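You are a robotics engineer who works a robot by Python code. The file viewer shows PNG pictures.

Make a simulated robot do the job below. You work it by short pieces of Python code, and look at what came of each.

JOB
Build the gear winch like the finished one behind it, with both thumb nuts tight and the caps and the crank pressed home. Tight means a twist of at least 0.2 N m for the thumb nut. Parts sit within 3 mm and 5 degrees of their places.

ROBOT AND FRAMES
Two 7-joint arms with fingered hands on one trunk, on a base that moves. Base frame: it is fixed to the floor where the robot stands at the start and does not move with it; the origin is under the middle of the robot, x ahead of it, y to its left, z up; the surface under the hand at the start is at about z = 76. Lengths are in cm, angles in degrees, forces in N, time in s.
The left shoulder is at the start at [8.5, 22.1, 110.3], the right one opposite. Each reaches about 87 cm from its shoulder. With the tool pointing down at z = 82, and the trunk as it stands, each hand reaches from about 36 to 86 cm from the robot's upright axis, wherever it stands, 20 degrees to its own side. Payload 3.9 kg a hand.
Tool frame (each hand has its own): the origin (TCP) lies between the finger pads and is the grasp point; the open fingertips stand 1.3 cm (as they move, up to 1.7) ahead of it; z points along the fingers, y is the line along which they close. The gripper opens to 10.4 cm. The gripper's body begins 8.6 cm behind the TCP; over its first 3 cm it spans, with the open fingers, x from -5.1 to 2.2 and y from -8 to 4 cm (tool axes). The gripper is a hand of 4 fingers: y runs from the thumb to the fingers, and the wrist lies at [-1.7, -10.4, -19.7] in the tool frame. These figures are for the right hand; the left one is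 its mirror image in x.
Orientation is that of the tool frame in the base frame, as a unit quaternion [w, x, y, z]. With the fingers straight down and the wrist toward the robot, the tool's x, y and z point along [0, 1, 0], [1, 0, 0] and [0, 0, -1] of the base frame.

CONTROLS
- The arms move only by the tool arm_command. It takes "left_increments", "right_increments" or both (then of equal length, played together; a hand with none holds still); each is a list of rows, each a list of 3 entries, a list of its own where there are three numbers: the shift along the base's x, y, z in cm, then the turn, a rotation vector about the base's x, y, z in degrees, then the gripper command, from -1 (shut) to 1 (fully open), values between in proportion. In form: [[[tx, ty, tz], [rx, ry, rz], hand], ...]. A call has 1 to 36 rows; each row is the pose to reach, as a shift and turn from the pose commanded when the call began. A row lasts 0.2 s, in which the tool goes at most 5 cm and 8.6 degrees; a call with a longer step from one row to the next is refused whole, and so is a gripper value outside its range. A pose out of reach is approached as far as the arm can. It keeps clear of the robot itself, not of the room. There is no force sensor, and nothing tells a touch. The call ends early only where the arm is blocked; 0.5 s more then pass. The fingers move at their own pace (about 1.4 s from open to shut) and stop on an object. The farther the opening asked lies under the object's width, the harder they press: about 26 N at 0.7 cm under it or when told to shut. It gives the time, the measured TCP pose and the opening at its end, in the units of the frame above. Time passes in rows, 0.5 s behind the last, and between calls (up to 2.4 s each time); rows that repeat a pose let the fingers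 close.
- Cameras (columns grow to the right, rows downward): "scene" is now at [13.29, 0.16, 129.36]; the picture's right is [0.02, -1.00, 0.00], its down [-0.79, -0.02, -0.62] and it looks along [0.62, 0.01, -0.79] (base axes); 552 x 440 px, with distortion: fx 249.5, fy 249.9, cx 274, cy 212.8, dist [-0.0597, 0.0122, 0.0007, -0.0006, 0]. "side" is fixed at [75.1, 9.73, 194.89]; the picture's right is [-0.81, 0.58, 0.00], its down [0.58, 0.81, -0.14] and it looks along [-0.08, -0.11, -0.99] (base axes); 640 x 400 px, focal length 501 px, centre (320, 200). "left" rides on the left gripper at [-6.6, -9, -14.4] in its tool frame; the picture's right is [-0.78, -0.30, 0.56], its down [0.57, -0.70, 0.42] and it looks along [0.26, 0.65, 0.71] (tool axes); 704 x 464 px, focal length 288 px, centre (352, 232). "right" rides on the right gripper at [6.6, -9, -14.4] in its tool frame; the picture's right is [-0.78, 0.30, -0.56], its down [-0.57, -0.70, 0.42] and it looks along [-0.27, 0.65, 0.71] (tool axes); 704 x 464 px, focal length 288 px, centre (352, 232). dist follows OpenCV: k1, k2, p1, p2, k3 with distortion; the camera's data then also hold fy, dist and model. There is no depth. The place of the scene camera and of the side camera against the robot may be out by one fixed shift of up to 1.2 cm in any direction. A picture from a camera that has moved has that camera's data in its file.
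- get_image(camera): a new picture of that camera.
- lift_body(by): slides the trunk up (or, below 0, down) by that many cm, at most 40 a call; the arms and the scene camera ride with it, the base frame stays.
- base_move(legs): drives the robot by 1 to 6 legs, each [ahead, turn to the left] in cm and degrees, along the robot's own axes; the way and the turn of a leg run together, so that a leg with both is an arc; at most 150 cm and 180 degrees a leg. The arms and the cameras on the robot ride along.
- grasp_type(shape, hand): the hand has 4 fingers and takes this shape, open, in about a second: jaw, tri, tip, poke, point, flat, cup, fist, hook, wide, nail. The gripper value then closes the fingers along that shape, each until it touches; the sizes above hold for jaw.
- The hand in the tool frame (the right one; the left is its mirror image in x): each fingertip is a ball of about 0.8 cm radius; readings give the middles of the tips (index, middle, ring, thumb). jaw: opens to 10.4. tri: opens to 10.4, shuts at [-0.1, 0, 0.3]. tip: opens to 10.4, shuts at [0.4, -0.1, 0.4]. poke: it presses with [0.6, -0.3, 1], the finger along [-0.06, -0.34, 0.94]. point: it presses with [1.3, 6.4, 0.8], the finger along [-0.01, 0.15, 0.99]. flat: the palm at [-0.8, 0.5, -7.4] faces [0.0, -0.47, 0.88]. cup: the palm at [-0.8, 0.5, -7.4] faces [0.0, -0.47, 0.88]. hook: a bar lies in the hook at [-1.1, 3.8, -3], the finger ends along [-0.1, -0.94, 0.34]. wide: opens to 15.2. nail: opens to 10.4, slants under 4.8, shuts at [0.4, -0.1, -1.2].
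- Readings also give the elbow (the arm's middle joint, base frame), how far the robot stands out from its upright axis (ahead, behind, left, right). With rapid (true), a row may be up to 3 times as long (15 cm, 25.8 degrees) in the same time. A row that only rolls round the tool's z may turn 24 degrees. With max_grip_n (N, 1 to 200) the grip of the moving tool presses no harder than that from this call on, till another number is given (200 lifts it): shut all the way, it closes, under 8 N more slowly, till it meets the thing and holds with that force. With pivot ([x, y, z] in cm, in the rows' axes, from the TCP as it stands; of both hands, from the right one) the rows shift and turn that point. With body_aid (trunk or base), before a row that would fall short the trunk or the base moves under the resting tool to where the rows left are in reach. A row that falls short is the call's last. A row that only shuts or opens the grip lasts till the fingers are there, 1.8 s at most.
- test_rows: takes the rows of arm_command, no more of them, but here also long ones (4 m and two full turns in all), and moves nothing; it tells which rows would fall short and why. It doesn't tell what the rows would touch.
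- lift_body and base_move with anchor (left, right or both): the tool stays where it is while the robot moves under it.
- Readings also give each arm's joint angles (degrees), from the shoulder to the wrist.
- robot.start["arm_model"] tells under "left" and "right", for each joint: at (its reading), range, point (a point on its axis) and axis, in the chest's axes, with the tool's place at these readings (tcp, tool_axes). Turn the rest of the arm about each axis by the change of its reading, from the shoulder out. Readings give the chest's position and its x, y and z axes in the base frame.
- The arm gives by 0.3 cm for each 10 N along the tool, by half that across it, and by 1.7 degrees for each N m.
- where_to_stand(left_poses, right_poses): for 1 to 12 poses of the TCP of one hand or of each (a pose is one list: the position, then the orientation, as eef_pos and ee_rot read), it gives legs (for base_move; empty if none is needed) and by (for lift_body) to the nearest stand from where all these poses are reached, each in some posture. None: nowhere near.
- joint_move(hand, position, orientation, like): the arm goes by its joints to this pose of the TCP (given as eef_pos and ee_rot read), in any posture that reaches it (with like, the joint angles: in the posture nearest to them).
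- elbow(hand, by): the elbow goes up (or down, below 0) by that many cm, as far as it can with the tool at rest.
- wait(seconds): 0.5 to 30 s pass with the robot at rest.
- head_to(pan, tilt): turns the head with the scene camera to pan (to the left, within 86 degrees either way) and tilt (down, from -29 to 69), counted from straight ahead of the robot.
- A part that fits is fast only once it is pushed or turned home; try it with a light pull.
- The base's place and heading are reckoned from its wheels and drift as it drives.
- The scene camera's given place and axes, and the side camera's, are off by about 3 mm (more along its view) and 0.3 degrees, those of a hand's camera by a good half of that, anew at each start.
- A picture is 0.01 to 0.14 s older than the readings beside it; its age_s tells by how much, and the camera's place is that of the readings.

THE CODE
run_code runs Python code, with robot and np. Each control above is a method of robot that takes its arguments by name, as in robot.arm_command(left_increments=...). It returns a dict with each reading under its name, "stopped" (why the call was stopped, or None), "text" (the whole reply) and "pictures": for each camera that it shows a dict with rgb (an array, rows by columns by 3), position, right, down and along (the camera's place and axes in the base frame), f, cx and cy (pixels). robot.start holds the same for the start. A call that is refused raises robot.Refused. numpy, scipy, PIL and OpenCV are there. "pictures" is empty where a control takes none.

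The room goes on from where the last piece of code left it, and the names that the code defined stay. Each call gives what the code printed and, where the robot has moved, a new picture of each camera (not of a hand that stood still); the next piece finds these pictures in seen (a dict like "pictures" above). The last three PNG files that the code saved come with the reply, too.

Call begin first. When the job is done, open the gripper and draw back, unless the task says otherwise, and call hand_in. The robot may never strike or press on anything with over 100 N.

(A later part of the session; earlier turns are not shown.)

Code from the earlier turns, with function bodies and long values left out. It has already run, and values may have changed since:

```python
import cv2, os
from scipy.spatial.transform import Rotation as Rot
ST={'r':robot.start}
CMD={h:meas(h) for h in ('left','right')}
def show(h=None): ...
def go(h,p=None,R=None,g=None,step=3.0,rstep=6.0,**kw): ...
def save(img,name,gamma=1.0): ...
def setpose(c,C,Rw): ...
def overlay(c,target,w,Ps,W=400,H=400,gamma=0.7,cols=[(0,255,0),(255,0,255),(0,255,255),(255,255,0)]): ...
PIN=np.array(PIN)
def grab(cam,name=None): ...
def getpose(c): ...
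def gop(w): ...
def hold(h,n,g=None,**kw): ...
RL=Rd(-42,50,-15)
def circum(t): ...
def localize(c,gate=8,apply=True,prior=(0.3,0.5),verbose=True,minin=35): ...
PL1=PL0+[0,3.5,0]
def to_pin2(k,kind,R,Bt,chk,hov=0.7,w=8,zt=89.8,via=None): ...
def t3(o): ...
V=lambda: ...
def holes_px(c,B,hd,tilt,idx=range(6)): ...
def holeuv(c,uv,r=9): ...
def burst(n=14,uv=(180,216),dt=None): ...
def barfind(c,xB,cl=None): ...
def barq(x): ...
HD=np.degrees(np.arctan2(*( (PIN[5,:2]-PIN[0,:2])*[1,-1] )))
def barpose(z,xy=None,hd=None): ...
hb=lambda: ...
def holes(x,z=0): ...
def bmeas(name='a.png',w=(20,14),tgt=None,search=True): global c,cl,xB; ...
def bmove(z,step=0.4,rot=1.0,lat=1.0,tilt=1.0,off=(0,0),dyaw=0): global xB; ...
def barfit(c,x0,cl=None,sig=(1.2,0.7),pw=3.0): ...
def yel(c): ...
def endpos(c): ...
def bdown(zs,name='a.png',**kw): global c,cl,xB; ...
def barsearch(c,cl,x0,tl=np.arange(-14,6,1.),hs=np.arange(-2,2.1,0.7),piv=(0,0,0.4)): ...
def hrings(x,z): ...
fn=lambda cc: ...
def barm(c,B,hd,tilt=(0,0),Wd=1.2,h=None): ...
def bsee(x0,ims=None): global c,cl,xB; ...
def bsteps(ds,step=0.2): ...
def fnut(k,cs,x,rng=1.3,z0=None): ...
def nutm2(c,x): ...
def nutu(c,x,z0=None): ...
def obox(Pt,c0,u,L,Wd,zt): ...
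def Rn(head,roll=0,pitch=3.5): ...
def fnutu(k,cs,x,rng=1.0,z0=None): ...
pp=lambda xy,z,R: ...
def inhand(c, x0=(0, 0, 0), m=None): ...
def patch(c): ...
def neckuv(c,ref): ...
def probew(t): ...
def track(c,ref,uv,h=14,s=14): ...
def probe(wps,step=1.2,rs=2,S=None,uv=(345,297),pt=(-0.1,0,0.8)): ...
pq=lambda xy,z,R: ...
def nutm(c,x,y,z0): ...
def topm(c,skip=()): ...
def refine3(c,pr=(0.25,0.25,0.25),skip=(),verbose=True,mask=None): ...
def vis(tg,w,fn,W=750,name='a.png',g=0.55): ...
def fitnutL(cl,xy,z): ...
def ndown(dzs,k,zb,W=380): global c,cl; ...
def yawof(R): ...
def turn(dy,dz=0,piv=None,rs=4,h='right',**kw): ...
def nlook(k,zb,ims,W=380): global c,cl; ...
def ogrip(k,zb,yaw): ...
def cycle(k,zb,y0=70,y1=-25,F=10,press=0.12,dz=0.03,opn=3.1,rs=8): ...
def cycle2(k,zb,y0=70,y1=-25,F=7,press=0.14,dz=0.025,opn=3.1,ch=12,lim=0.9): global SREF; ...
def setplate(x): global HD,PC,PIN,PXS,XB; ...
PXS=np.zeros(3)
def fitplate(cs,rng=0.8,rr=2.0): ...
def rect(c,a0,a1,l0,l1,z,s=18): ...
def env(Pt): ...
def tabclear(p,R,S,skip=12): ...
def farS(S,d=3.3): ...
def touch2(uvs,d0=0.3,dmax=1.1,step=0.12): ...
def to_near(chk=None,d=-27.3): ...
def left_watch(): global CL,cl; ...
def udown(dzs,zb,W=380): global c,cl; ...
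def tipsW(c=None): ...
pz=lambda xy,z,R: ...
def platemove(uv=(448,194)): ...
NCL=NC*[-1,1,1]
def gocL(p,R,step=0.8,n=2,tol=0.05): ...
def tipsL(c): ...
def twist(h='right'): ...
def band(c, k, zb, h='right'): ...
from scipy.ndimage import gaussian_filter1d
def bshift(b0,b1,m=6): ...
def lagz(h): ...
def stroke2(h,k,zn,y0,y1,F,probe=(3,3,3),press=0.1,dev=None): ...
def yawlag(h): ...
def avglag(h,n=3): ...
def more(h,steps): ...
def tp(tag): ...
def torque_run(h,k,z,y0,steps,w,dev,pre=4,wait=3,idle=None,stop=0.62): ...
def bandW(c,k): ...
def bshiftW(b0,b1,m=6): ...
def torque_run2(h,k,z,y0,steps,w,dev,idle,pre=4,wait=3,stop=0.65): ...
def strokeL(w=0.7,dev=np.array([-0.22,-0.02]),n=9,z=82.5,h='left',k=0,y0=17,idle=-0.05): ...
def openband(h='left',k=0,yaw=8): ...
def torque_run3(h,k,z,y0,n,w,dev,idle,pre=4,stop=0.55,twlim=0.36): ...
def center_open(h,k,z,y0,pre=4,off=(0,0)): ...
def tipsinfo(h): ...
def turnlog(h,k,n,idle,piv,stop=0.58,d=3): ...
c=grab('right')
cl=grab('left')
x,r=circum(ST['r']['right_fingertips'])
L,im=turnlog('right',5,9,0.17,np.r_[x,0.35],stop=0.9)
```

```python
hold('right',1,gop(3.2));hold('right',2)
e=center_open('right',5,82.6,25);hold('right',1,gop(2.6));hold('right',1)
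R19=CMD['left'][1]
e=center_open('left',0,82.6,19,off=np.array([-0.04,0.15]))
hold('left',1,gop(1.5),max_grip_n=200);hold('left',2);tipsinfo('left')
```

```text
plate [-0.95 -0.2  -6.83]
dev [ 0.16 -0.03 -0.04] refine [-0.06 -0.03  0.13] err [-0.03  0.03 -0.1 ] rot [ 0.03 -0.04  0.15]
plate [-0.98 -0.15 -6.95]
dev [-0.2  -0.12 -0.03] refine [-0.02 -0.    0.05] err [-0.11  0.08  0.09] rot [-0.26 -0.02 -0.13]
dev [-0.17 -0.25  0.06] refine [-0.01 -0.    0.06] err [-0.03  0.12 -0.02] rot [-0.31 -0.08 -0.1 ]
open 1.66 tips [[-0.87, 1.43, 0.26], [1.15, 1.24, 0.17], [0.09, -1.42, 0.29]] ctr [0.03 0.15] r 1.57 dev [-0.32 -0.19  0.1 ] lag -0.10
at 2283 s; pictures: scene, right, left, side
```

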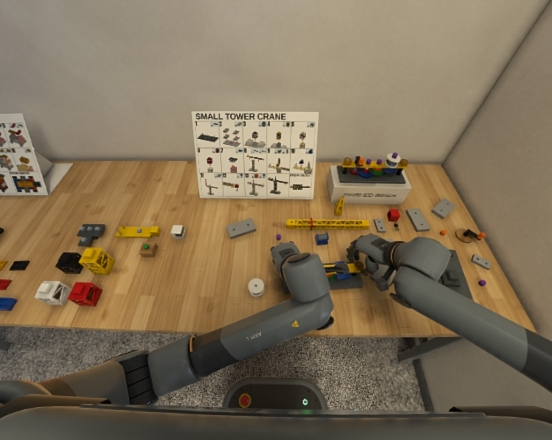

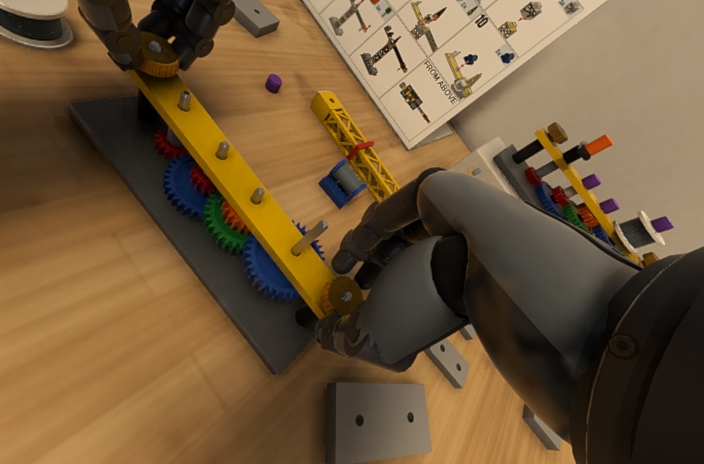

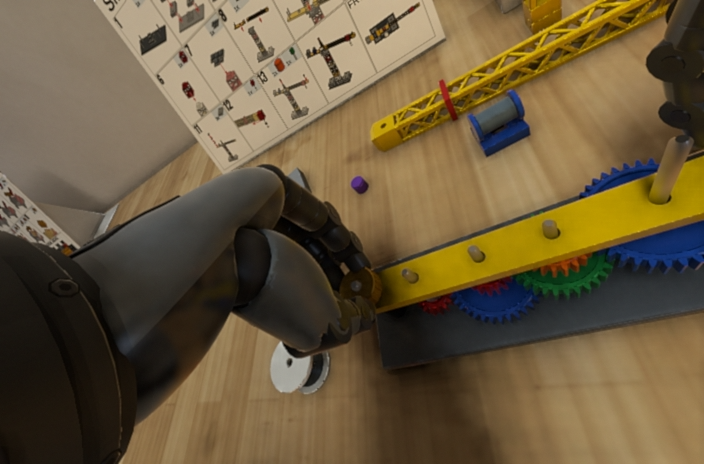

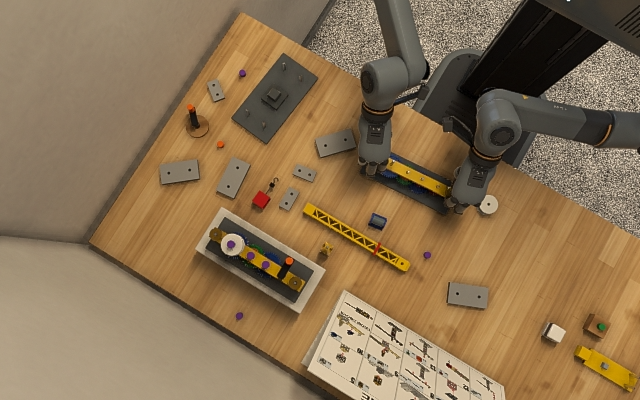

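```python
hold('left',1,gop(1.0));hold('left',2);tipsinfo('left')
x,r=circum(ST['r']['left_fingertips'])
L,im=turnlog('left',0,9,-0.1,np.r_[x,0.35],stop=0.75);save(im,'band.png')
```

```text
open 1.36 tips [[-0.88, 1.47, 0.42], [1.1, 1.22, 0.33], [0.05, -1.26, 0.19]] ctr [-0.03  0.24] r 1.50 dev [-0.31 -0.15  0.14] lag -0.11
yaw 19 dev [-0.31 -0.14  0.12] extra -0.03 nut (0, 1) 0 tips [[-0.88, 1.47], [1.1, 1.22], [0.05, -1.26]] ctr [-0.03  0.24] r 1.50
yaw 16 dev [-0.33 -0.11  0.12] extra 0.17 nut (-0.5, 0.94) -0.5 tips [[-0.77, 1.6], [1.1, 1.22], [0.13, -1.39]] ctr [-0.09  0.18] r 1.58
yaw 13 dev [-0.3  -0.14  0.09] extra 0.06 nut (2.0, 0.94) 1.5 tips [[-0.77, 1.6], [1.09, 1.25], [-0.04, -1.41]] ctr [-0.08  0.17] r 1.59
yaw 10 dev [-0.28 -0.16  0.18] extra 0.26 nut (-1.5, 0.39) 0.0 tips [[-0.77, 1.6], [1.09, 1.25], [-0.04, -1.41]] ctr [-0.08  0.17] r 1.59
yaw 7 dev [-0.28 -0.08  0.17] extra 0.38 nut (0.5, 0.81) 0.5 tips [[-0.77, 1.6], [1.09, 1.25], [-0.04, -1.41]] ctr [-0.08  0.17] r 1.59
yaw 4 dev [-0.27 -0.08  0.1 ] extra 0.48 nut (0.0, 0.84) 0.5 tips [[-0.77, 1.6], [1.09, 1.25], [-0.04, -1.41]] ctr [-0.08  0.17] r 1.59
yaw 1 dev [-0.23  0.05  0.06] extra 0.54 nut (1.0, 0.57) 1.5 tips [[-0.77, 1.6], [1.12, 1.07], [0.43, -1.18]] ctr [-0.14  0.22] r 1.51
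yaw -2 dev [-0.23  0.04  0.14] extra 0.29 nut (-1.0, 0.95) 0.5 tips [[-0.77, 1.6], [1.05, 1.13], [0.35, -1.24]] ctr [-0.16  0.2 ] r 1.53
yaw -5 dev [-0.18  0.1   0.08] extra 0.24 nut (0.0, 0.99) 0.5 tips [[-0.77, 1.6], [1.05, 1.13], [0.2, -1.27]] ctr [-0.16  0.21] r 1.52
yaw -8 dev [-0.21  0.09  0.12] extra 0.21 nut (0.0, 0.98) 0.5 tips [[-0.77, 1.6], [1.05, 1.13], [0.05, -1.28]] ctr [-0.16  0.22] r 1.51
at 2290 s; pictures: scene, left, side, band.png
```

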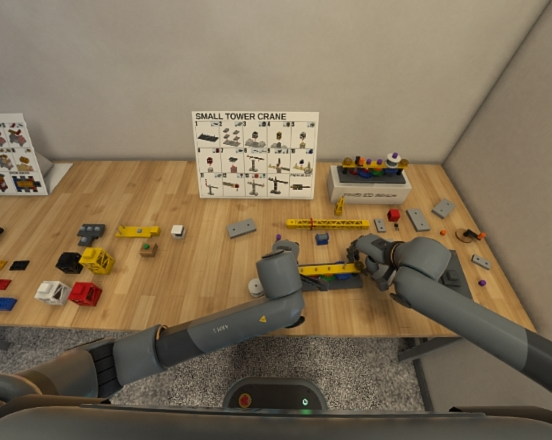

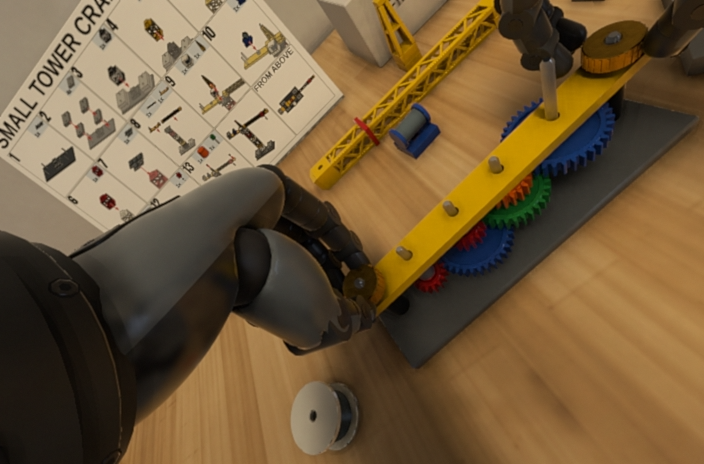

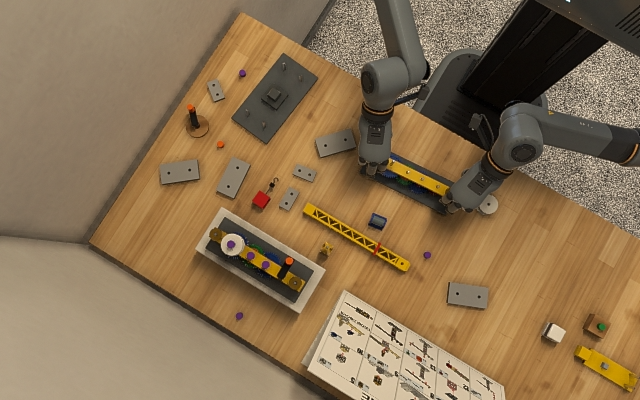

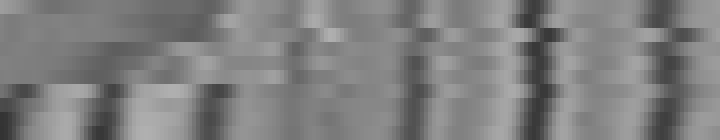

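```python
hold('left',1,gop(3.2));hold('left',2)
e=center_open('left',0,82.6,19,off=np.array([-0.03,0.1]))
c,e0=yawlag('left');print('before',e0.round(2),CMD['left'][0])
go('left',CMD['left'][0]-[0,0,0.22],CMD['left'][1]);c,e1=yawlag('left');print('after',e1.round(2),CMD['left'][0])
hold('left',1,gop(1.9),max_grip_n=200);hold('left',2);tipsinfo('left')
hold('left',1,gop(1.5),max_grip_n=200);hold('left',2);tipsinfo('left')
c=grab('right');localize(c);cl=grab('left');localize(cl)
save(np.hstack([overlay(c,np.r_[PIN[0,:2],82.3],7,[],500,500),overlay(cl,np.r_[PIN[0,:2],82.3],7,[],500,500)]),'n.png')
```

```text
plate [-0.93 -0.16 -7.13]
dev [-0.17 -0.21 -0.05] refine [-0.04 -0.03  0.13] err [ 0.03 -0.23  0.03] rot [ 0.2  -0.26  0.15]
dev [-0.19 -0.15  0.02] refine [-0.03 -0.04  0.08] err [ 0.01 -0.05 -0.  ] rot [ 0.24 -0.27 -0.01]
before [ 0.23 -0.26 -0.   -0.21 -0.16  0.03] [43.467 -3.904 82.85 ]
after [ 0.29 -0.23  0.06 -0.15 -0.19 -0.07] [43.467 -3.904 82.63 ]
open 2.21 tips [[-0.75, 1.74, 0.42], [1.09, 1.75, 0.36], [0.23, -2.12, 0.38]] ctr [ 0.18 -0.08] r 2.04 dev [-0.19 -0.21  0.11] lag -0.26
open 1.93 tips [[-0.83, 1.7, 0.34], [1.13, 1.54, 0.29], [0.3, -2.13, 0.19]] ctr [ 0.01 -0.13] r 2.02 dev [-0.2  -0.22  0.14] lag -0.30
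loc right inl 163 / 221 tcp dev [ 0.143 -0.06   0.006] rot [ 0.023 -0.036  0.333]
loc left inl 117 / 161 tcp dev [-0.185 -0.229  0.148] rot [ 0.317 -0.277 -0.276]
at 2301 s; pictures: scene, left, side, n.png
```

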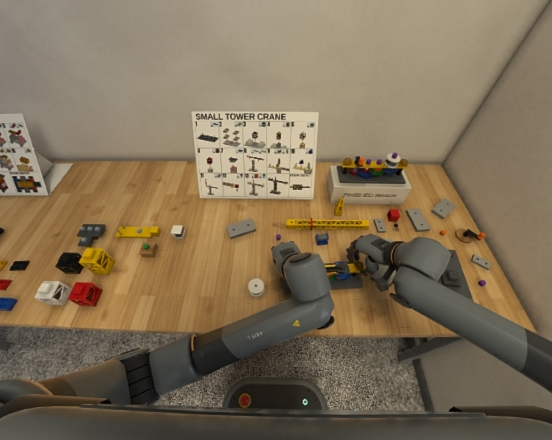

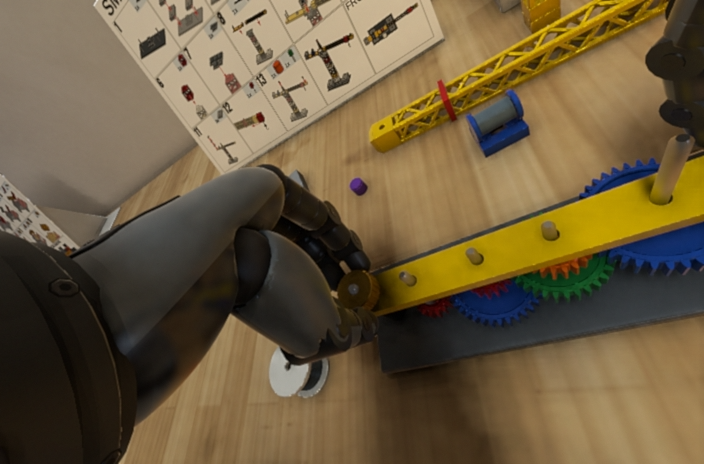

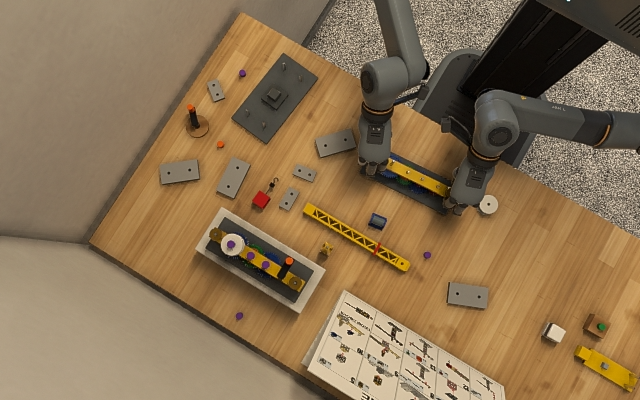

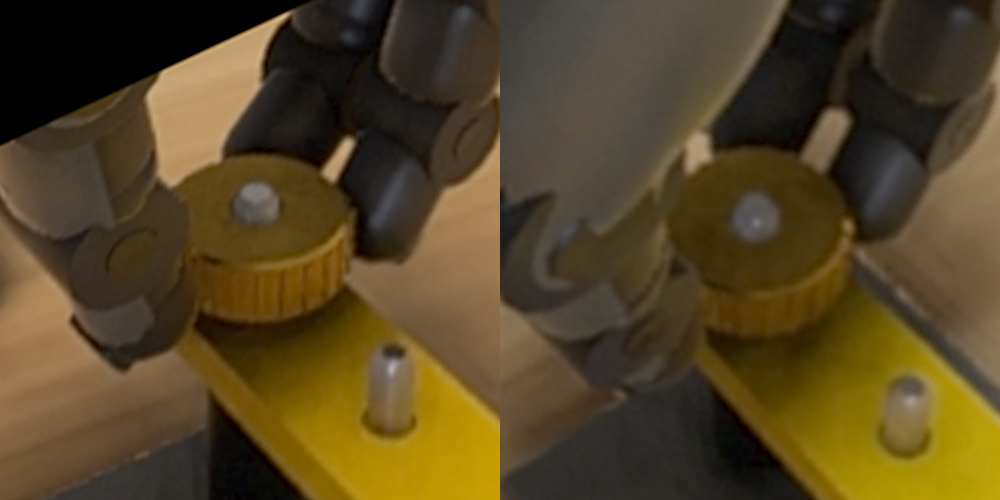

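```python
hold('left',1,gop(1.15));hold('left',2);tipsinfo('left')
hold('left',1,gop(0.8));hold('left',2);tipsinfo('left')
x,r=circum(ST['r']['left_fingertips'])
L,im=turnlog('left',0,10,-0.1,np.r_[x,0.35],stop=0.85);save(im,'band.png')
```

```text
open 1.76 tips [[-0.83, 1.7, 0.34], [1.13, 1.54, 0.29], [0.42, -2.01, 0.2]] ctr [ 0.01 -0.08] r 1.97 dev [-0.18 -0.22  0.16] lag -0.20
open 1.76 tips [[-0.83, 1.7, 0.34], [1.13, 1.54, 0.29], [0.42, -2.01, 0.2]] ctr [ 0.01 -0.08] r 1.97 dev [-0.16 -0.2   0.13] lag -0.22
yaw 19 dev [-0.19 -0.2   0.16] extra -0.13 nut (0, 1) 0 tips [[-0.83, 1.7], [1.13, 1.54], [0.42, -2.01]] ctr [ 0.01 -0.08] r 1.97
yaw 16 dev [-0.24 -0.13  0.16] extra -0.15 nut (0.0, 0.97) 0.0 tips [[-0.8, 1.84], [1.13, 1.54], [0.42, -2.05]] ctr [-0.11 -0.08] r 2.04
yaw 13 dev [-0.26 -0.08  0.15] extra 0.62 nut (0.0, 0.99) 0.0 tips [[-0.8, 1.84], [1.1, 1.54], [0.32, -1.98]] ctr [-0.12 -0.04] r 1.99
yaw 10 dev [-0.21 -0.06  0.06] extra 0.23 nut (0.0, 0.99) 0.0 tips [[-0.82, 1.92], [1.1, 1.54], [0.19, -2.02]] ctr [-0.21 -0.02] r 2.04
yaw 7 dev [-0.2  -0.03  0.09] extra 0.31 nut (0.0, 0.96) 0.0 tips [[-0.82, 1.92], [1.1, 1.54], [0.19, -2.02]] ctr [-0.21 -0.02] r 2.04
yaw 4 dev [-0.27 -0.01  0.14] extra 0.83 nut (0.0, 0.98) 0.0 tips [[-0.82, 1.92], [1.06, 1.53], [0.12, -2.03]] ctr [-0.24 -0.03] r 2.03
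yaw 1 dev [-0.25  0.05  0.15] extra 0.13 nut (0.0, 0.97) 0.0 tips [[-0.82, 1.92], [1.06, 1.53], [0.12, -2.03]] ctr [-0.24 -0.03] r 2.03
yaw -2 dev [-0.23  0.07  0.12] extra 0.13 nut (0.5, 0.94) 0.5 tips [[-0.74, 1.87], [1.09, 1.32], [0.16, -1.98]] ctr [-0.32 -0.06] r 1.98
yaw -5 dev [-0.19  0.13  0.1 ] extra -0.04 nut (0.5, 0.98) 1.0 tips [[-0.81, 1.95], [1.09, 1.32], [0.31, -1.89]] ctr [-0.41 -0.02] r 2.01
yaw -8 dev [-0.29  0.39  0.36] extra 0.46 nut (-2.5, 0.55) -1.5 tips [[-0.83, 1.62], [1.14, 0.32], [0.39, -0.89]] ctr [-0.26  0.35] r 1.40
yaw -11 dev [0.08 0.23 0.15] extra 0.24 nut (-6.0, 0.2) -7.5 tips [[-0.75, 0.92], [1.08, 0.5], [0.09, 0.29]] ctr [0.35 1.51] r 1.25
at 2309 s; pictures: scene, left, side, band.png
```

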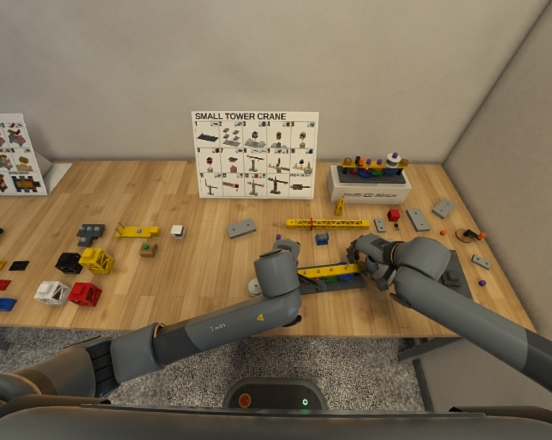

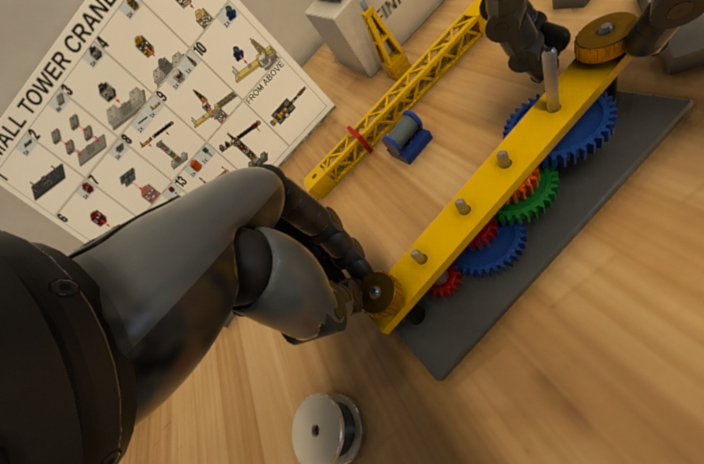

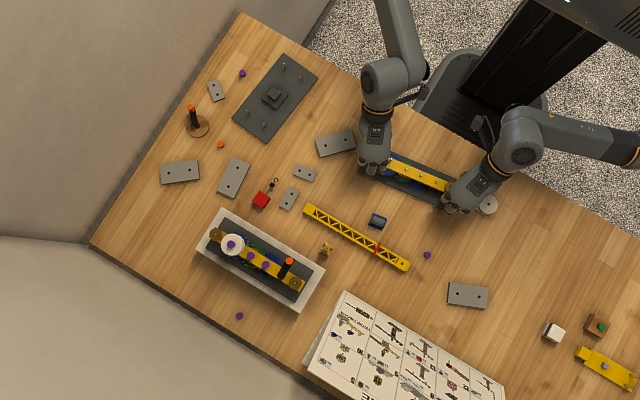

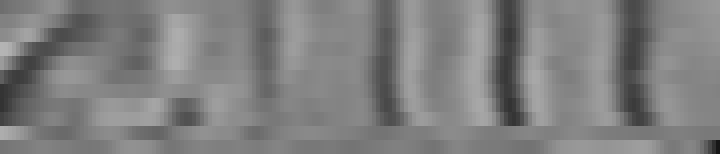

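```python
p,R=CMD['left'];go('left',p+[0,0.8,0.3],R,step=0.4);go('left',p+[0,1.0,3.5],R,step=1.0);hold('left',1,gop(3.1));hold('left',2)
hold('right',1,gop(3.6));hold('right',2)
print(ST['r']['left_fingertips'])
c=grab('right');localize(c);cl=grab('left');localize(cl)
x=fitplate([c,cl],1.0,3.0);setplate(x);print(PIN,HD)
save(np.hstack([overlay(c,np.r_[PIN[0,:2],82.3],7,[topm(c)[0]],500,500),overlay(cl,np.r_[PIN[5,:2],82.3],7,[],500,500)]),'n.png')
```

```text
[[-0.92, 2.29, 0.38], [1.08, 2.33, 0.34], [2.99, -0.7, -5.35], [-0.02, -2.44, 0.22]]
loc right inl 165 / 228 tcp dev [ 0.173 -0.027  0.017] rot [ 0.002 -0.022  0.334]
loc left inl 194 / 234 tcp dev [-0.28  -0.122  0.074] rot [-0.094  0.197  0.039]
plate [-1.524 -0.876 -2.641] score 513
[[ 41.824  -4.899  83.3  ]
 [ 42.271  -8.056  82.75 ]
 [ 42.83  -11.901  82.75 ]
 [ 43.356 -15.451  82.75 ]
 [ 43.961 -19.602  85.65 ]
 [ 44.572 -23.736  83.3  ]] 8.300017508945764
at 2314 s; pictures: scene, right, left, side, n.png
```

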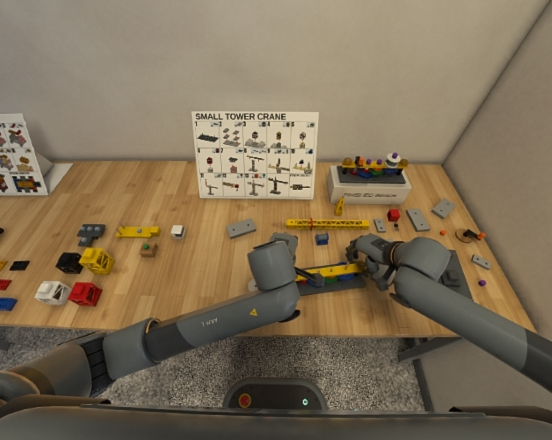

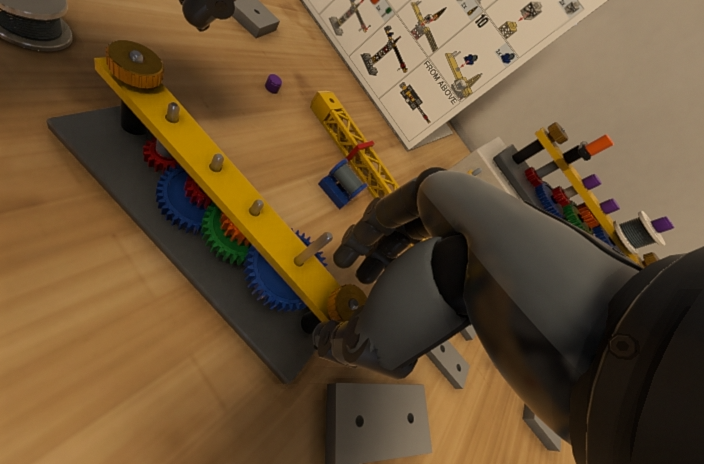

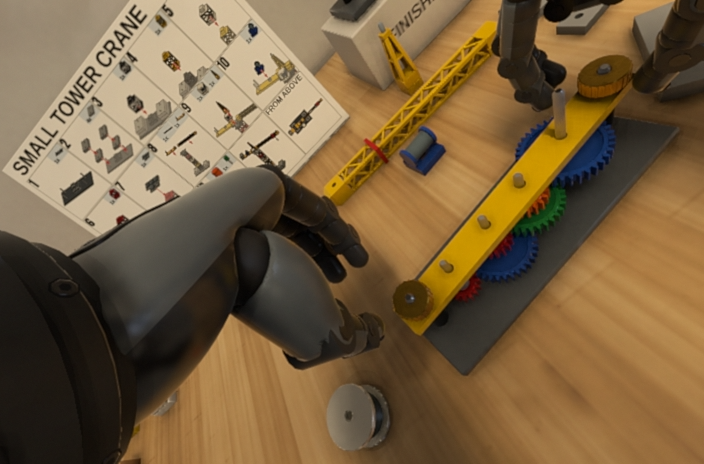

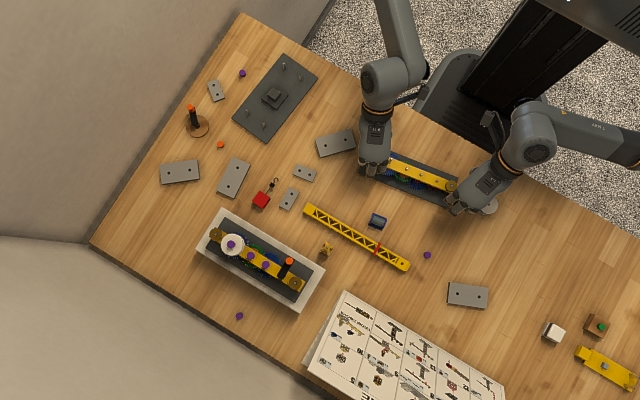

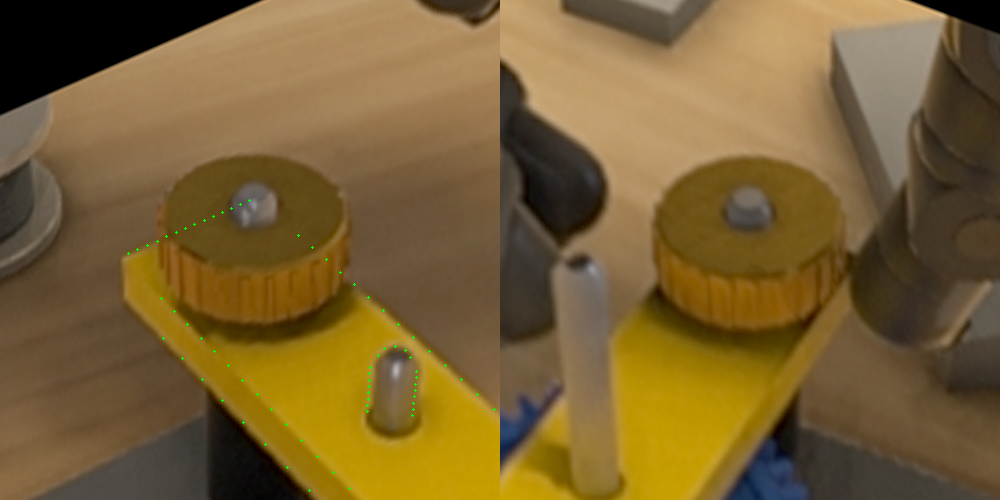

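```python
xnow=PXS.copy()
def phase(b,c,k):
    d=np.array(c['position'])[:2]-PIN[k,:2];a=np.degrees(np.arctan2(d[1],d[0]))+np.arange(-45,45,0.5)-HD
    f=b-gaussian_filter1d(b,10);s=slice(55,170);z=(f[s]*np.exp(-2j*np.pi*a[s]/15)).sum()
    return (np.degrees(-np.angle(-z))/360*15)%15,abs(z)
b=bandW(c,0);print('now',phase(b,c,0))
setplate([-0.93,-0.16,-7.13])
rows=im[7::14,2::4].astype(float)
for r in rows[:9]: print('before',np.round(phase(r,c,0),1),end=' ')
setplate(xnow)
B=np.array([b]);save(np.vstack([im,cv2.resize(np.clip((B-gaussian_filter1d(B,10,axis=1))*6+128,0,255).astype(np.uint8),None,fx=4,fy=40,interpolation=cv2.INTER_NEAREST)]),'band.png')
```

```text
now (np.float64(4.956574437720173), np.float64(100.07093289353978))
before [  0.6 885.6] before [  0.5 809.1] before [   0.4 1027.8] before [  0.1 880.3] before [   0.1 1044.9] before [ 15.  933.6] before [   0.3 1086.3] before [   0.6 1131.8] before [   1.4 1078.8]
at 2314 s; pictures: band.png
```

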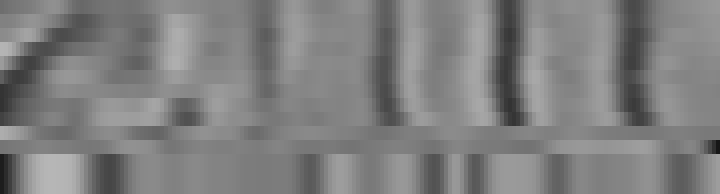

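```python
e=center_open('right',5,82.6,25);hold('right',1,gop(2.7));hold('right',1)
hold('left',1,gop(3.6));hold('left',1)
R=Rot.from_euler('z',19-yawof(CMD['left'][1]),degrees=True)*CMD['left'][1]
go('left',np.r_[PIN[0,:2]+[0.2,0.2],85.5]-R.apply(NCL),R,step=1.5,rstep=6)
go('left',np.r_[PIN[0,:2]+[0.2,0.2],82.45]-R.apply(NCL),R,step=1.0)
e=center_open('left',0,82.5,19,off=np.array([0.0,0.02]))
hold('left',1,gop(1.9),max_grip_n=200);hold('left',2);tipsinfo('left')
hold('left',1,gop(1.5),max_grip_n=200);hold('left',2);tipsinfo('left')
hold('left',1,gop(1.15),max_grip_n=200);hold('left',2);tipsinfo('left')
```

```text
plate [-1.51 -0.88 -2.7 ]
dev [ 0.15 -0.02 -0.06] refine [-0.08 -0.03  0.15] err [ 0.12 -0.59 -0.11] rot [0.1  0.08 0.22]
dev [0.11 0.06 0.01] refine [-0.06 -0.05  0.2 ] err [ 0.03 -0.07 -0.22] rot [ 0.09 -0.02  0.18]
plate [-1.53 -0.86 -2.67]
dev [-0.22 -0.15  0.01] refine [-0.02 -0.01  0.02] err [0.02 0.   0.02] rot [-0.07  0.09  0.03]
open 1.98 tips [[-0.79, 1.69, 0.33], [1.14, 1.63, 0.37], [0.02, -1.94, 0.25]] ctr [ 0.12 -0.01] r 1.93 dev [-0.21 -0.15  0.01] lag 0.02
open 1.75 tips [[-0.78, 1.58, 0.39], [1.04, 1.57, 0.46], [-0.04, -1.89, 0.29]] ctr [ 0.12 -0.04] r 1.86 dev [-0.21 -0.2   0.03] lag 0.04
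open 1.59 tips [[-0.83, 1.45, 0.39], [1.04, 1.57, 0.46], [-0.04, -1.8, 0.27]] ctr [ 0.2  -0.02] r 1.80 dev [-0.23 -0.19  0.05] lag -0.00
at 2330 s; pictures: scene, right, left, side
```

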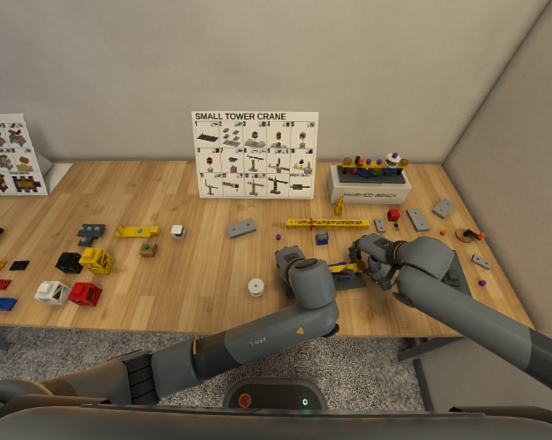

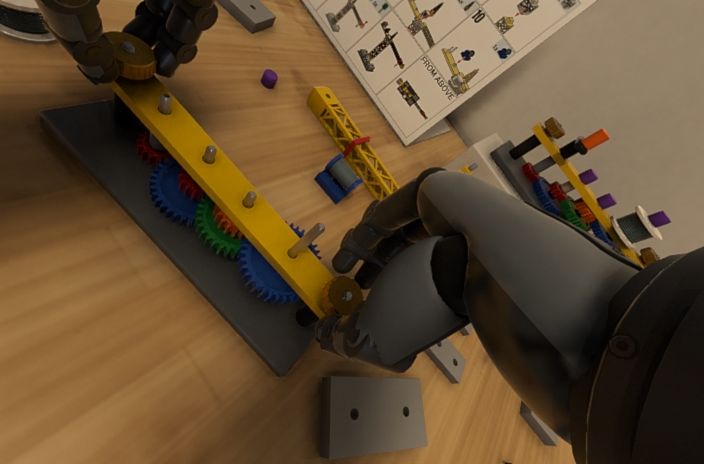

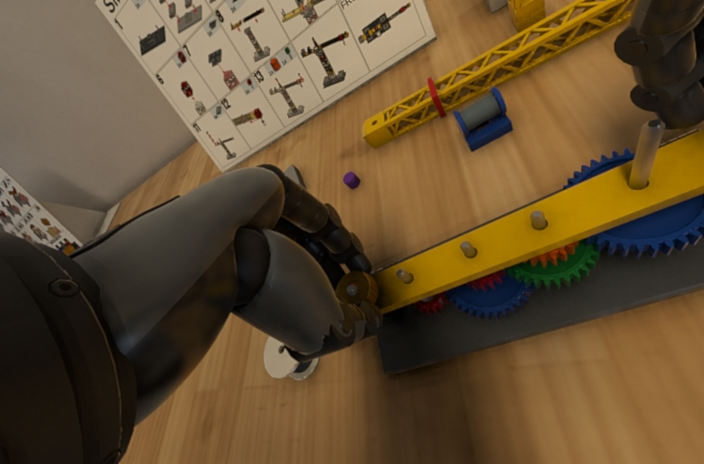

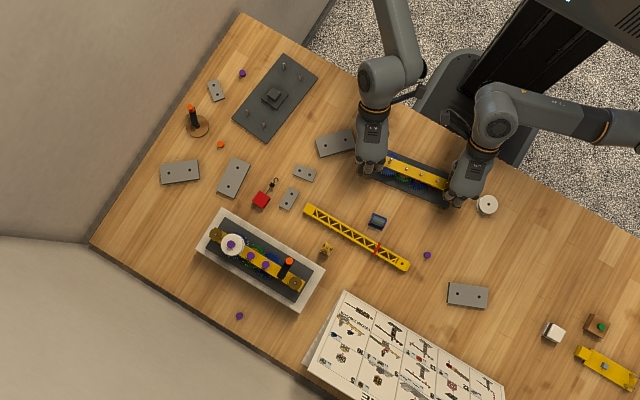

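```python
hold('left',1,gop(0.8));hold('left',2);tipsinfo('left')
L,im=turnlog('left',0,7,-0.03,np.array([0.2,-0.6,0.35]),stop=0.85);save(im,'band.png')
```

```text
open 1.51 tips [[-0.83, 1.45, 0.39], [1.04, 1.57, 0.46], [0.0, -1.81, 0.31]] ctr [ 0.2  -0.02] r 1.80 dev [-0.26 -0.23  0.08] lag 0.00
yaw 19 dev [-0.27 -0.22  0.08] extra 0.01 nut (0, 1) 0 tips [[-0.83, 1.45], [1.04, 1.57], [0.0, -1.81]] ctr [ 0.2  -0.02] r 1.80
yaw 16 dev [-0.24 -0.2   0.07] extra 0.08 nut (-0.5, 0.9) -0.5 tips [[-0.83, 1.45], [1.04, 1.57], [-0.1, -1.91]] ctr [ 0.21 -0.08] r 1.85
yaw 13 dev [-0.21 -0.2   0.06] extra 0.17 nut (0.5, 0.81) 0.0 tips [[-0.83, 1.45], [1.15, 1.48], [-0.1, -1.91]] ctr [ 0.18 -0.09] r 1.84
yaw 10 dev [-0.24 -0.26 -0.01] extra 0.44 nut (-3.0, 0.8) -3.0 tips [[-0.85, 1.36], [1.1, 1.44], [-0.01, -1.58]] ctr [0.18 0.06] r 1.66
yaw 7 dev [-0.22 -0.25 -0.02] extra 0.46 nut (0.5, 0.8) -2.5 tips [[-0.83, 1.24], [1.1, 1.44], [-0.18, -1.67]] ctr [ 0.28 -0.04] r 1.69
yaw 4 dev [-0.27 -0.31  0.14] extra -0.02 nut (-1.0, 0.1) -3.5 tips [[-0.78, 0.97], [1.11, 1.29], [-0.37, -1.33]] ctr [ 0.36 -0.01] r 1.50
yaw 1 dev [-0.25 -0.38  0.2 ] extra 0.07 nut (-1.0, 0.84) -4.5 tips [[-0.81, 0.89], [1.13, 1.28], [-0.42, -1.31]] ctr [ 0.38 -0.03] r 1.51
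yaw -2 dev [-0.33 -0.3   0.27] extra 0.03 nut (-6.0, 0.2) -10.5 tips [[-0.74, 1.02], [1.13, 1.28], [-0.25, -1.46]] ctr [ 0.36 -0.05] r 1.54
at 2335 s; pictures: scene, left, side, band.png
```

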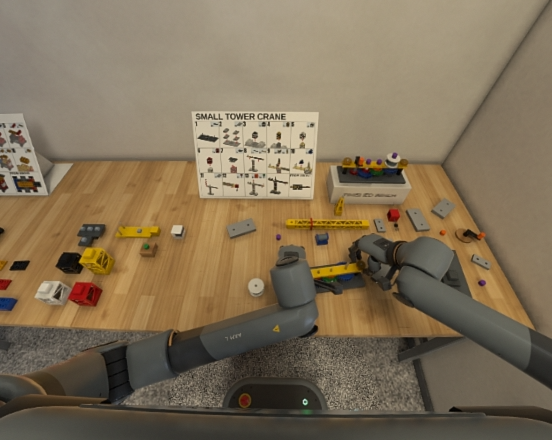

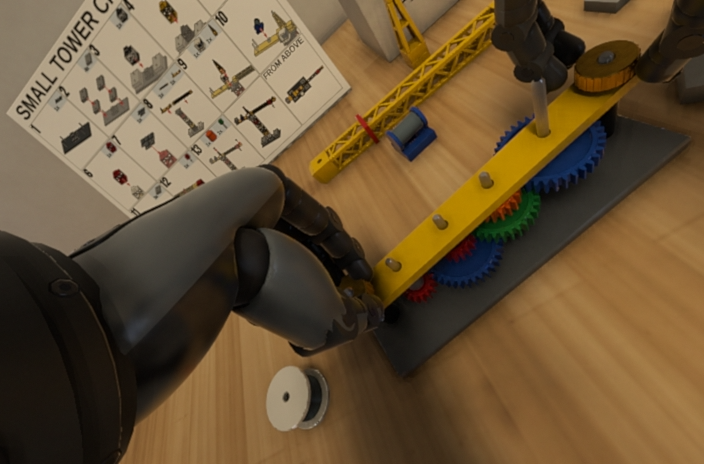

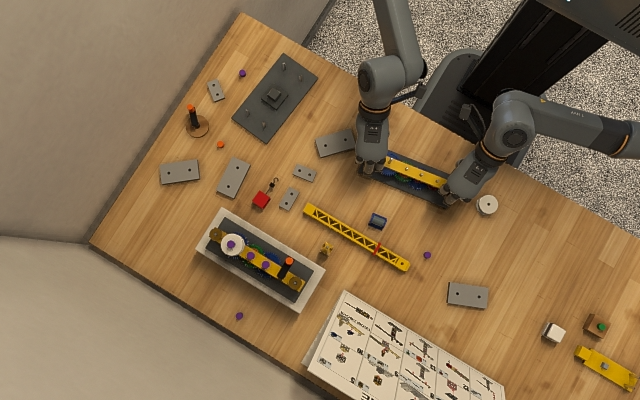

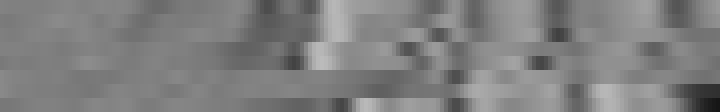

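```python
hold('left',1,gop(3.3));hold('left',2)
e=center_open('left',0,82.5,19,off=np.array([-0.03,0.08]))
p=CMD['left'][0].copy();p[2]=82.62;go('left',p,CMD['left'][1])
for w in (1.9,1.5,1.15,0.8):
    hold('left',1,gop(w),max_grip_n=200);hold('left',2);tipsinfo('left')
c=grab('right');localize(c);cl=grab('left');localize(cl);setplate(fitplate([c,cl],0.4,1.0))
L,im=turnlog('left',0,6,-0.08,np.array([0.1,-0.3,0.35]),stop=0.75);save(im,'band.png')
```

```text
plate [-1.53 -0.87 -2.53]
dev [-0.18 -0.21  0.08] refine [-0.02 -0.01  0.06] err [-0.1   0.29 -0.08] rot [0.13 0.08 0.18]
dev [-0.17 -0.13  0.07] refine [-0.   -0.04  0.01] err [-0.03 -0.04 -0.04] rot [0.05 0.11 0.17]
open 2.2 tips [[-0.8, 1.74, 0.44], [1.08, 1.65, 0.31], [-0.01, -2.13, 0.35]] ctr [ 0.05 -0.1 ] r 2.03 dev [-0.18 -0.16  0.16] lag 0.13
open 1.74 tips [[-0.78, 1.41, 0.46], [1.09, 1.59, 0.25], [-0.23, -2.02, 0.36]] ctr [ 0.32 -0.17] r 1.93 dev [-0.23 -0.19  0.3 ] lag -0.03
open 1.57 tips [[-0.79, 1.29, 0.31], [1.07, 1.45, 0.43], [-0.24, -2.1, 0.27]] ctr [ 0.28 -0.28] r 1.90 dev [-0.21 -0.16  0.28] lag -0.04
open 1.38 tips [[-0.79, 1.29, 0.31], [1.07, 1.45, 0.43], [-0.2, -1.93, 0.31]] ctr [ 0.27 -0.18] r 1.81 dev [-0.16 -0.15  0.3 ] lag 0.02
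loc right inl 137 / 194 tcp dev [ 0.062 -0.009 -0.022] rot [ 0.103 -0.038  0.197]
loc left inl 119 / 157 tcp dev [-0.171 -0.158  0.31 ] rot [ 0.167 -0.025  0.025]
plate [-1.535 -0.854 -2.457] score 452
yaw 19 dev [-0.17 -0.15  0.3 ] extra 0.09 nut (0, 1) 0 tips [[-0.79, 1.29], [1.07, 1.45], [-0.2, -1.93]] ctr [ 0.27 -0.18] r 1.81
yaw 16 dev [-0.13 -0.07  0.31] extra 0.51 nut (-0.5, 0.93) -0.5 tips [[-0.78, 1.61], [1.04, 1.39], [-0.4, -2.09]] ctr [-0.07 -0.19] r 1.93
yaw 13 dev [-0.24 -0.23  0.4 ] extra 0.25 nut (-0.5, 0.79) -1.0 tips [[-0.83, 1.48], [0.94, 1.17], [-0.36, -1.9]] ctr [-0.2  -0.16] r 1.75
yaw 10 dev [-0.27 -0.27  0.33] extra 0.33 nut (-1.5, 0.85) -2.5 tips [[-0.75, 1.39], [1.13, 1.24], [-0.35, -1.95]] ctr [ 0.07 -0.21] r 1.79
yaw 7 dev [-0.39 -0.25  0.32] extra 0.34 nut (4.5, 0.71) 2.0 tips [[-0.84, 1.4], [1.08, 1.08], [-0.37, -1.34]] ctr [-0.07  0.12] r 1.49
yaw 4 dev [-0.4  -0.19  0.31] extra 0.26 nut (-2.0, 0.75) 0.0 tips [[-0.84, 1.4], [1.08, 1.08], [-0.53, -1.59]] ctr [-0.09 -0.03] r 1.62
yaw 1 dev [-0.41 -0.05  0.38] extra 0.12 nut (2.5, 0.62) 2.5 tips [[-0.81, 1.36], [1.06, 1.03], [0.25, -1.8]] ctr [-0.11 -0.16] r 1.68
at 2352 s; pictures: scene, left, side, band.png
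```

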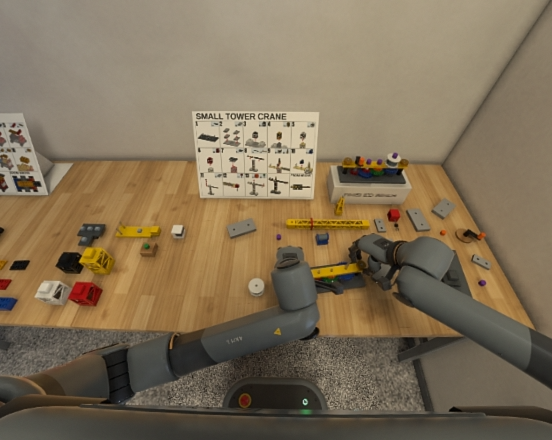

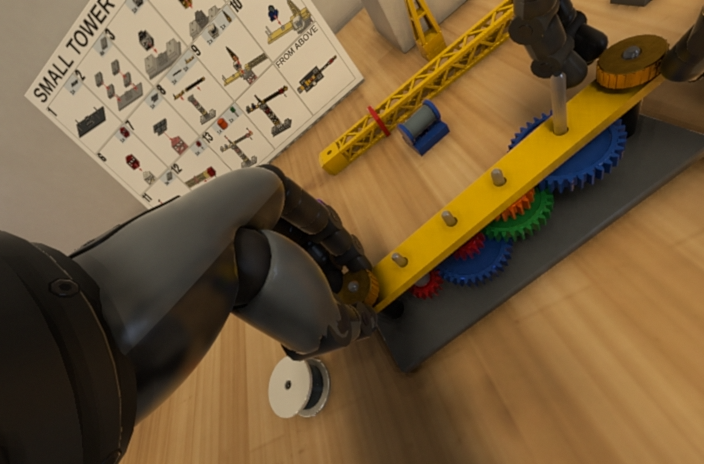

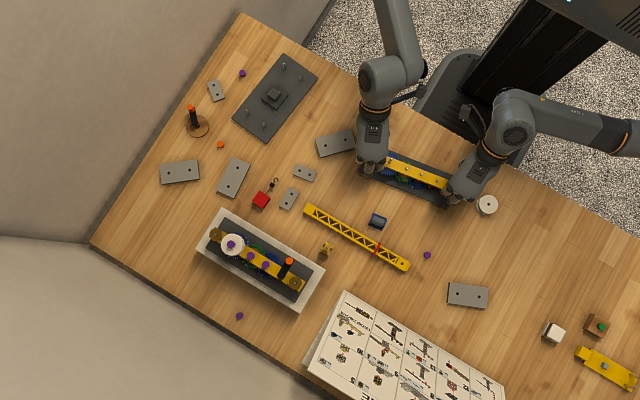

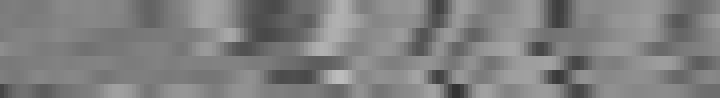

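```python
hold('left',1,gop(3.3));hold('left',2)
p=CMD['left'][0].copy();p[2]=82.97;go('left',p,CMD['left'][1])
e=center_open('left',0,82.6,19,off=np.array([-0.03,0.12]))
for w in (1.9,1.5,1.15,0.8):
    hold('left',1,gop(w),max_grip_n=200);hold('left',2);tipsinfo('left')
c=grab('right');localize(c);cl=grab('left');localize(cl);setplate(fitplate([c,cl],0.4,1.0))
L,im=turnlog('left',0,7,-0.0,np.array([0.1,-0.2,0.35]),stop=0.6);save(im,'band.png')
```

```text
plate [-1.57 -0.86 -2.65]
dev [-0.27 -0.08 -0.01] refine [-0.01 -0.02  0.03] err [ 0.06  0.05 -0.04] rot [ 0.17 -0.07 -0.2 ]
dev [-0.25 -0.15 -0.04] refine [ 0.01 -0.03  0.03] err [-0.05  0.07 -0.01] rot [ 0.09 -0.11 -0.34]
open 2.03 tips [[-0.84, 1.73, 0.45], [1.11, 1.8, 0.38], [-0.07, -1.96, 0.25]] ctr [0.2  0.02] r 2.00 dev [-0.25 -0.19  0.01] lag -0.31
open 1.78 tips [[-0.85, 1.63, 0.36], [1.09, 1.65, 0.48], [0.03, -1.94, 0.3]] ctr [ 0.14 -0.02] r 1.92 dev [-0.27 -0.15 -0.01] lag -0.45
open 1.63 tips [[-0.85, 1.63, 0.36], [1.09, 1.65, 0.48], [0.0, -1.99, 0.28]] ctr [ 0.14 -0.05] r 1.95 dev [-0.27 -0.18  0.02] lag -0.48
open 1.44 tips [[-0.85, 1.5, 0.42], [1.08, 1.22, 0.36], [0.12, -1.57, 0.28]] ctr [-0.07  0.06] r 1.64 dev [-0.27 -0.12  0.03] lag -0.33
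loc right inl 150 / 212 tcp dev [0.089 0.03  0.011] rot [0.067 0.044 0.211]
loc left inl 101 / 153 tcp dev [-0.261 -0.101  0.025] rot [ 0.122 -0.041 -0.348]
plate [-1.547 -0.86  -2.64 ] score 475
yaw 19 dev [-0.31 -0.11  0.04] extra -0.35 nut (0, 1) 0 tips [[-0.85, 1.5], [1.08, 1.22], [0.12, -1.57]] ctr [-0.07  0.06] r 1.64
yaw 16 dev [-0.3  -0.06  0.  ] extra -0.22 nut (0.5, 0.79) 0.5 tips [[-0.85, 1.5], [1.08, 1.22], [0.1, -1.68]] ctr [-0.08 -0.  ] r 1.69
yaw 13 dev [-0.29 -0.05  0.04] extra 0.05 nut (1.5, 0.89) 2.0 tips [[-0.85, 1.5], [1.07, 1.08], [0.04, -1.52]] ctr [-0.16  0.06] r 1.60
yaw 10 dev [-0.23 -0.02  0.05] extra 0.12 nut (-1.0, 0.88) 1.0 tips [[-0.85, 1.5], [1.07, 1.08], [-0.08, -1.72]] ctr [-0.18 -0.04] r 1.68
yaw 7 dev [-0.26  0.03  0.02] extra 0.29 nut (0.0, 0.98) 1.0 tips [[-0.85, 1.5], [1.07, 1.08], [-0.08, -1.58]] ctr [-0.16  0.04] r 1.62
yaw 4 dev [-0.29  0.06  0.02] extra 0.60 nut (-0.5, 0.64) 0.5 tips [[-0.87, 1.6], [1.07, 1.08], [-0.03, -1.61]] ctr [-0.25  0.05] r 1.67
yaw 1 dev [-0.25  0.08  0.03] extra 0.45 nut (0.5, 0.75) 1.0 tips [[-0.87, 1.6], [1.07, 1.08], [-0.08, -1.62]] ctr [-0.25  0.05] r 1.67
yaw -2 dev [-0.28  0.11  0.05] extra 0.60 nut (-1.5, 0.72) -0.5 tips [[-0.84, 1.51], [1.07, 1.08], [-0.08, -1.62]] ctr [-0.17  0.01] r 1.64
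at 2369 s; pictures: scene, side, band.png
```

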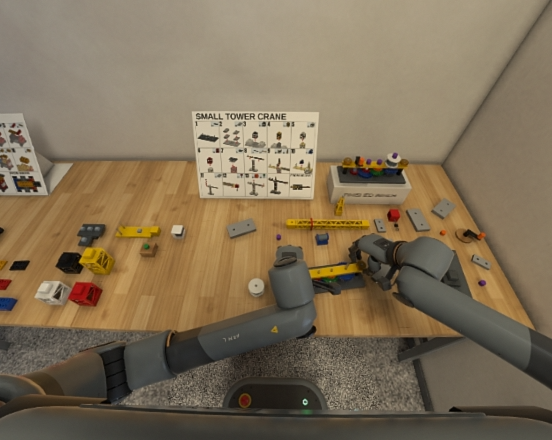

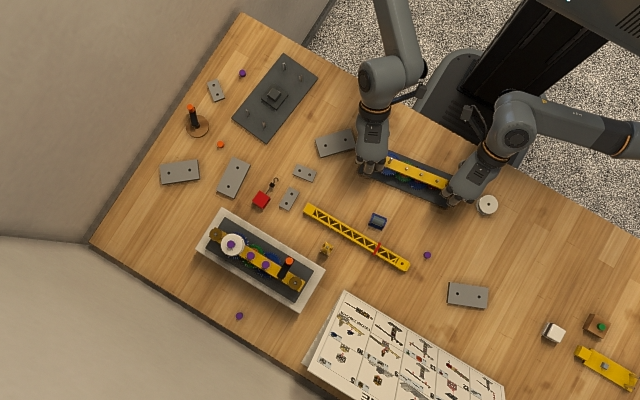

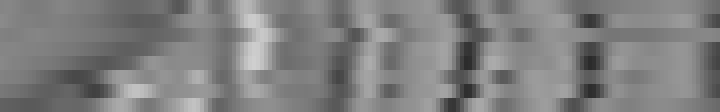

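```python
hold('left',1,gop(3.4));hold('left',2);hold('right',1,gop(3.6));hold('right',1)
p,R=CMD['left'];go('left',p+[0,0,4],R,step=1.5);go('left',np.r_[p[:2],96],R,step=3)
p,R=CMD['right'];go('right',p+[0,0,7],R,step=1.5)
c=grab('right');localize(c);cl=grab('left');localize(cl);setplate(fitplate([c,cl],0.4,1.0))
hold('left',1,gop(0.56),max_grip_n=5);hold('left',3)
print(PL1,yawof(RL),CMD['left'][0]); print(SHAPE if 'SHAPE' in globals() else None)
go('left',[46,9,96],RL,step=3,rstep=6)
cl=left_watch();show();print(PIN,HD)
```

```text
loc right inl 219 / 273 tcp dev [ 0.12  -0.044  0.116] rot [-0.033  0.135  0.13 ]
loc left inl 177 / 228 tcp dev [-0.413 -0.13   0.007] rot [ 0.171  0.052 -0.058]
plate [-1.534 -0.894 -2.605] score 586
[46.962  5.592 87.856] -42.0 [42.086 -4.798 96.   ]
None
loc left inl 15 / 34 tcp dev [-0.37  -0.126  0.02 ] rot [ 0.119  0.281 -0.03 ]
loc skipped 14
refine3 left [-0.102  0.297  0.143] score 278 -> 287
[-0.236  0.201  0.142]
left pos [47.051  5.393 87.73 ] dev [ 0.326 -0.4   -0.268] drot [ 0.088  0.006 -0.465] open 0.63 elbow [-10.5, 39.78, 102.96] j [-5.0, 43.0, -41.5, 101.3, -8.7, 23.5, 44.5]
right pos [ 44.96  -23.868  90.03 ] dev [ 0.43  -0.297  0.072] drot [-0.081  0.081 -0.003] open 3.31 elbow [28.51, -41.45, 115.52] j [-2.8, 72.8, -30.2, 133.2, 35.0, -46.8, 33.1]
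[[ 41.809  -4.919  83.3  ]
 [ 42.257  -8.076  82.75 ]
 [ 42.819 -11.921  82.75 ]
 [ 43.347 -15.47   82.75 ]
 [ 43.955 -19.62   85.65 ]
 [ 44.569 -23.754  83.3  ]] 8.33660789457715
at 2383 s; pictures: scene, right, left, side
```

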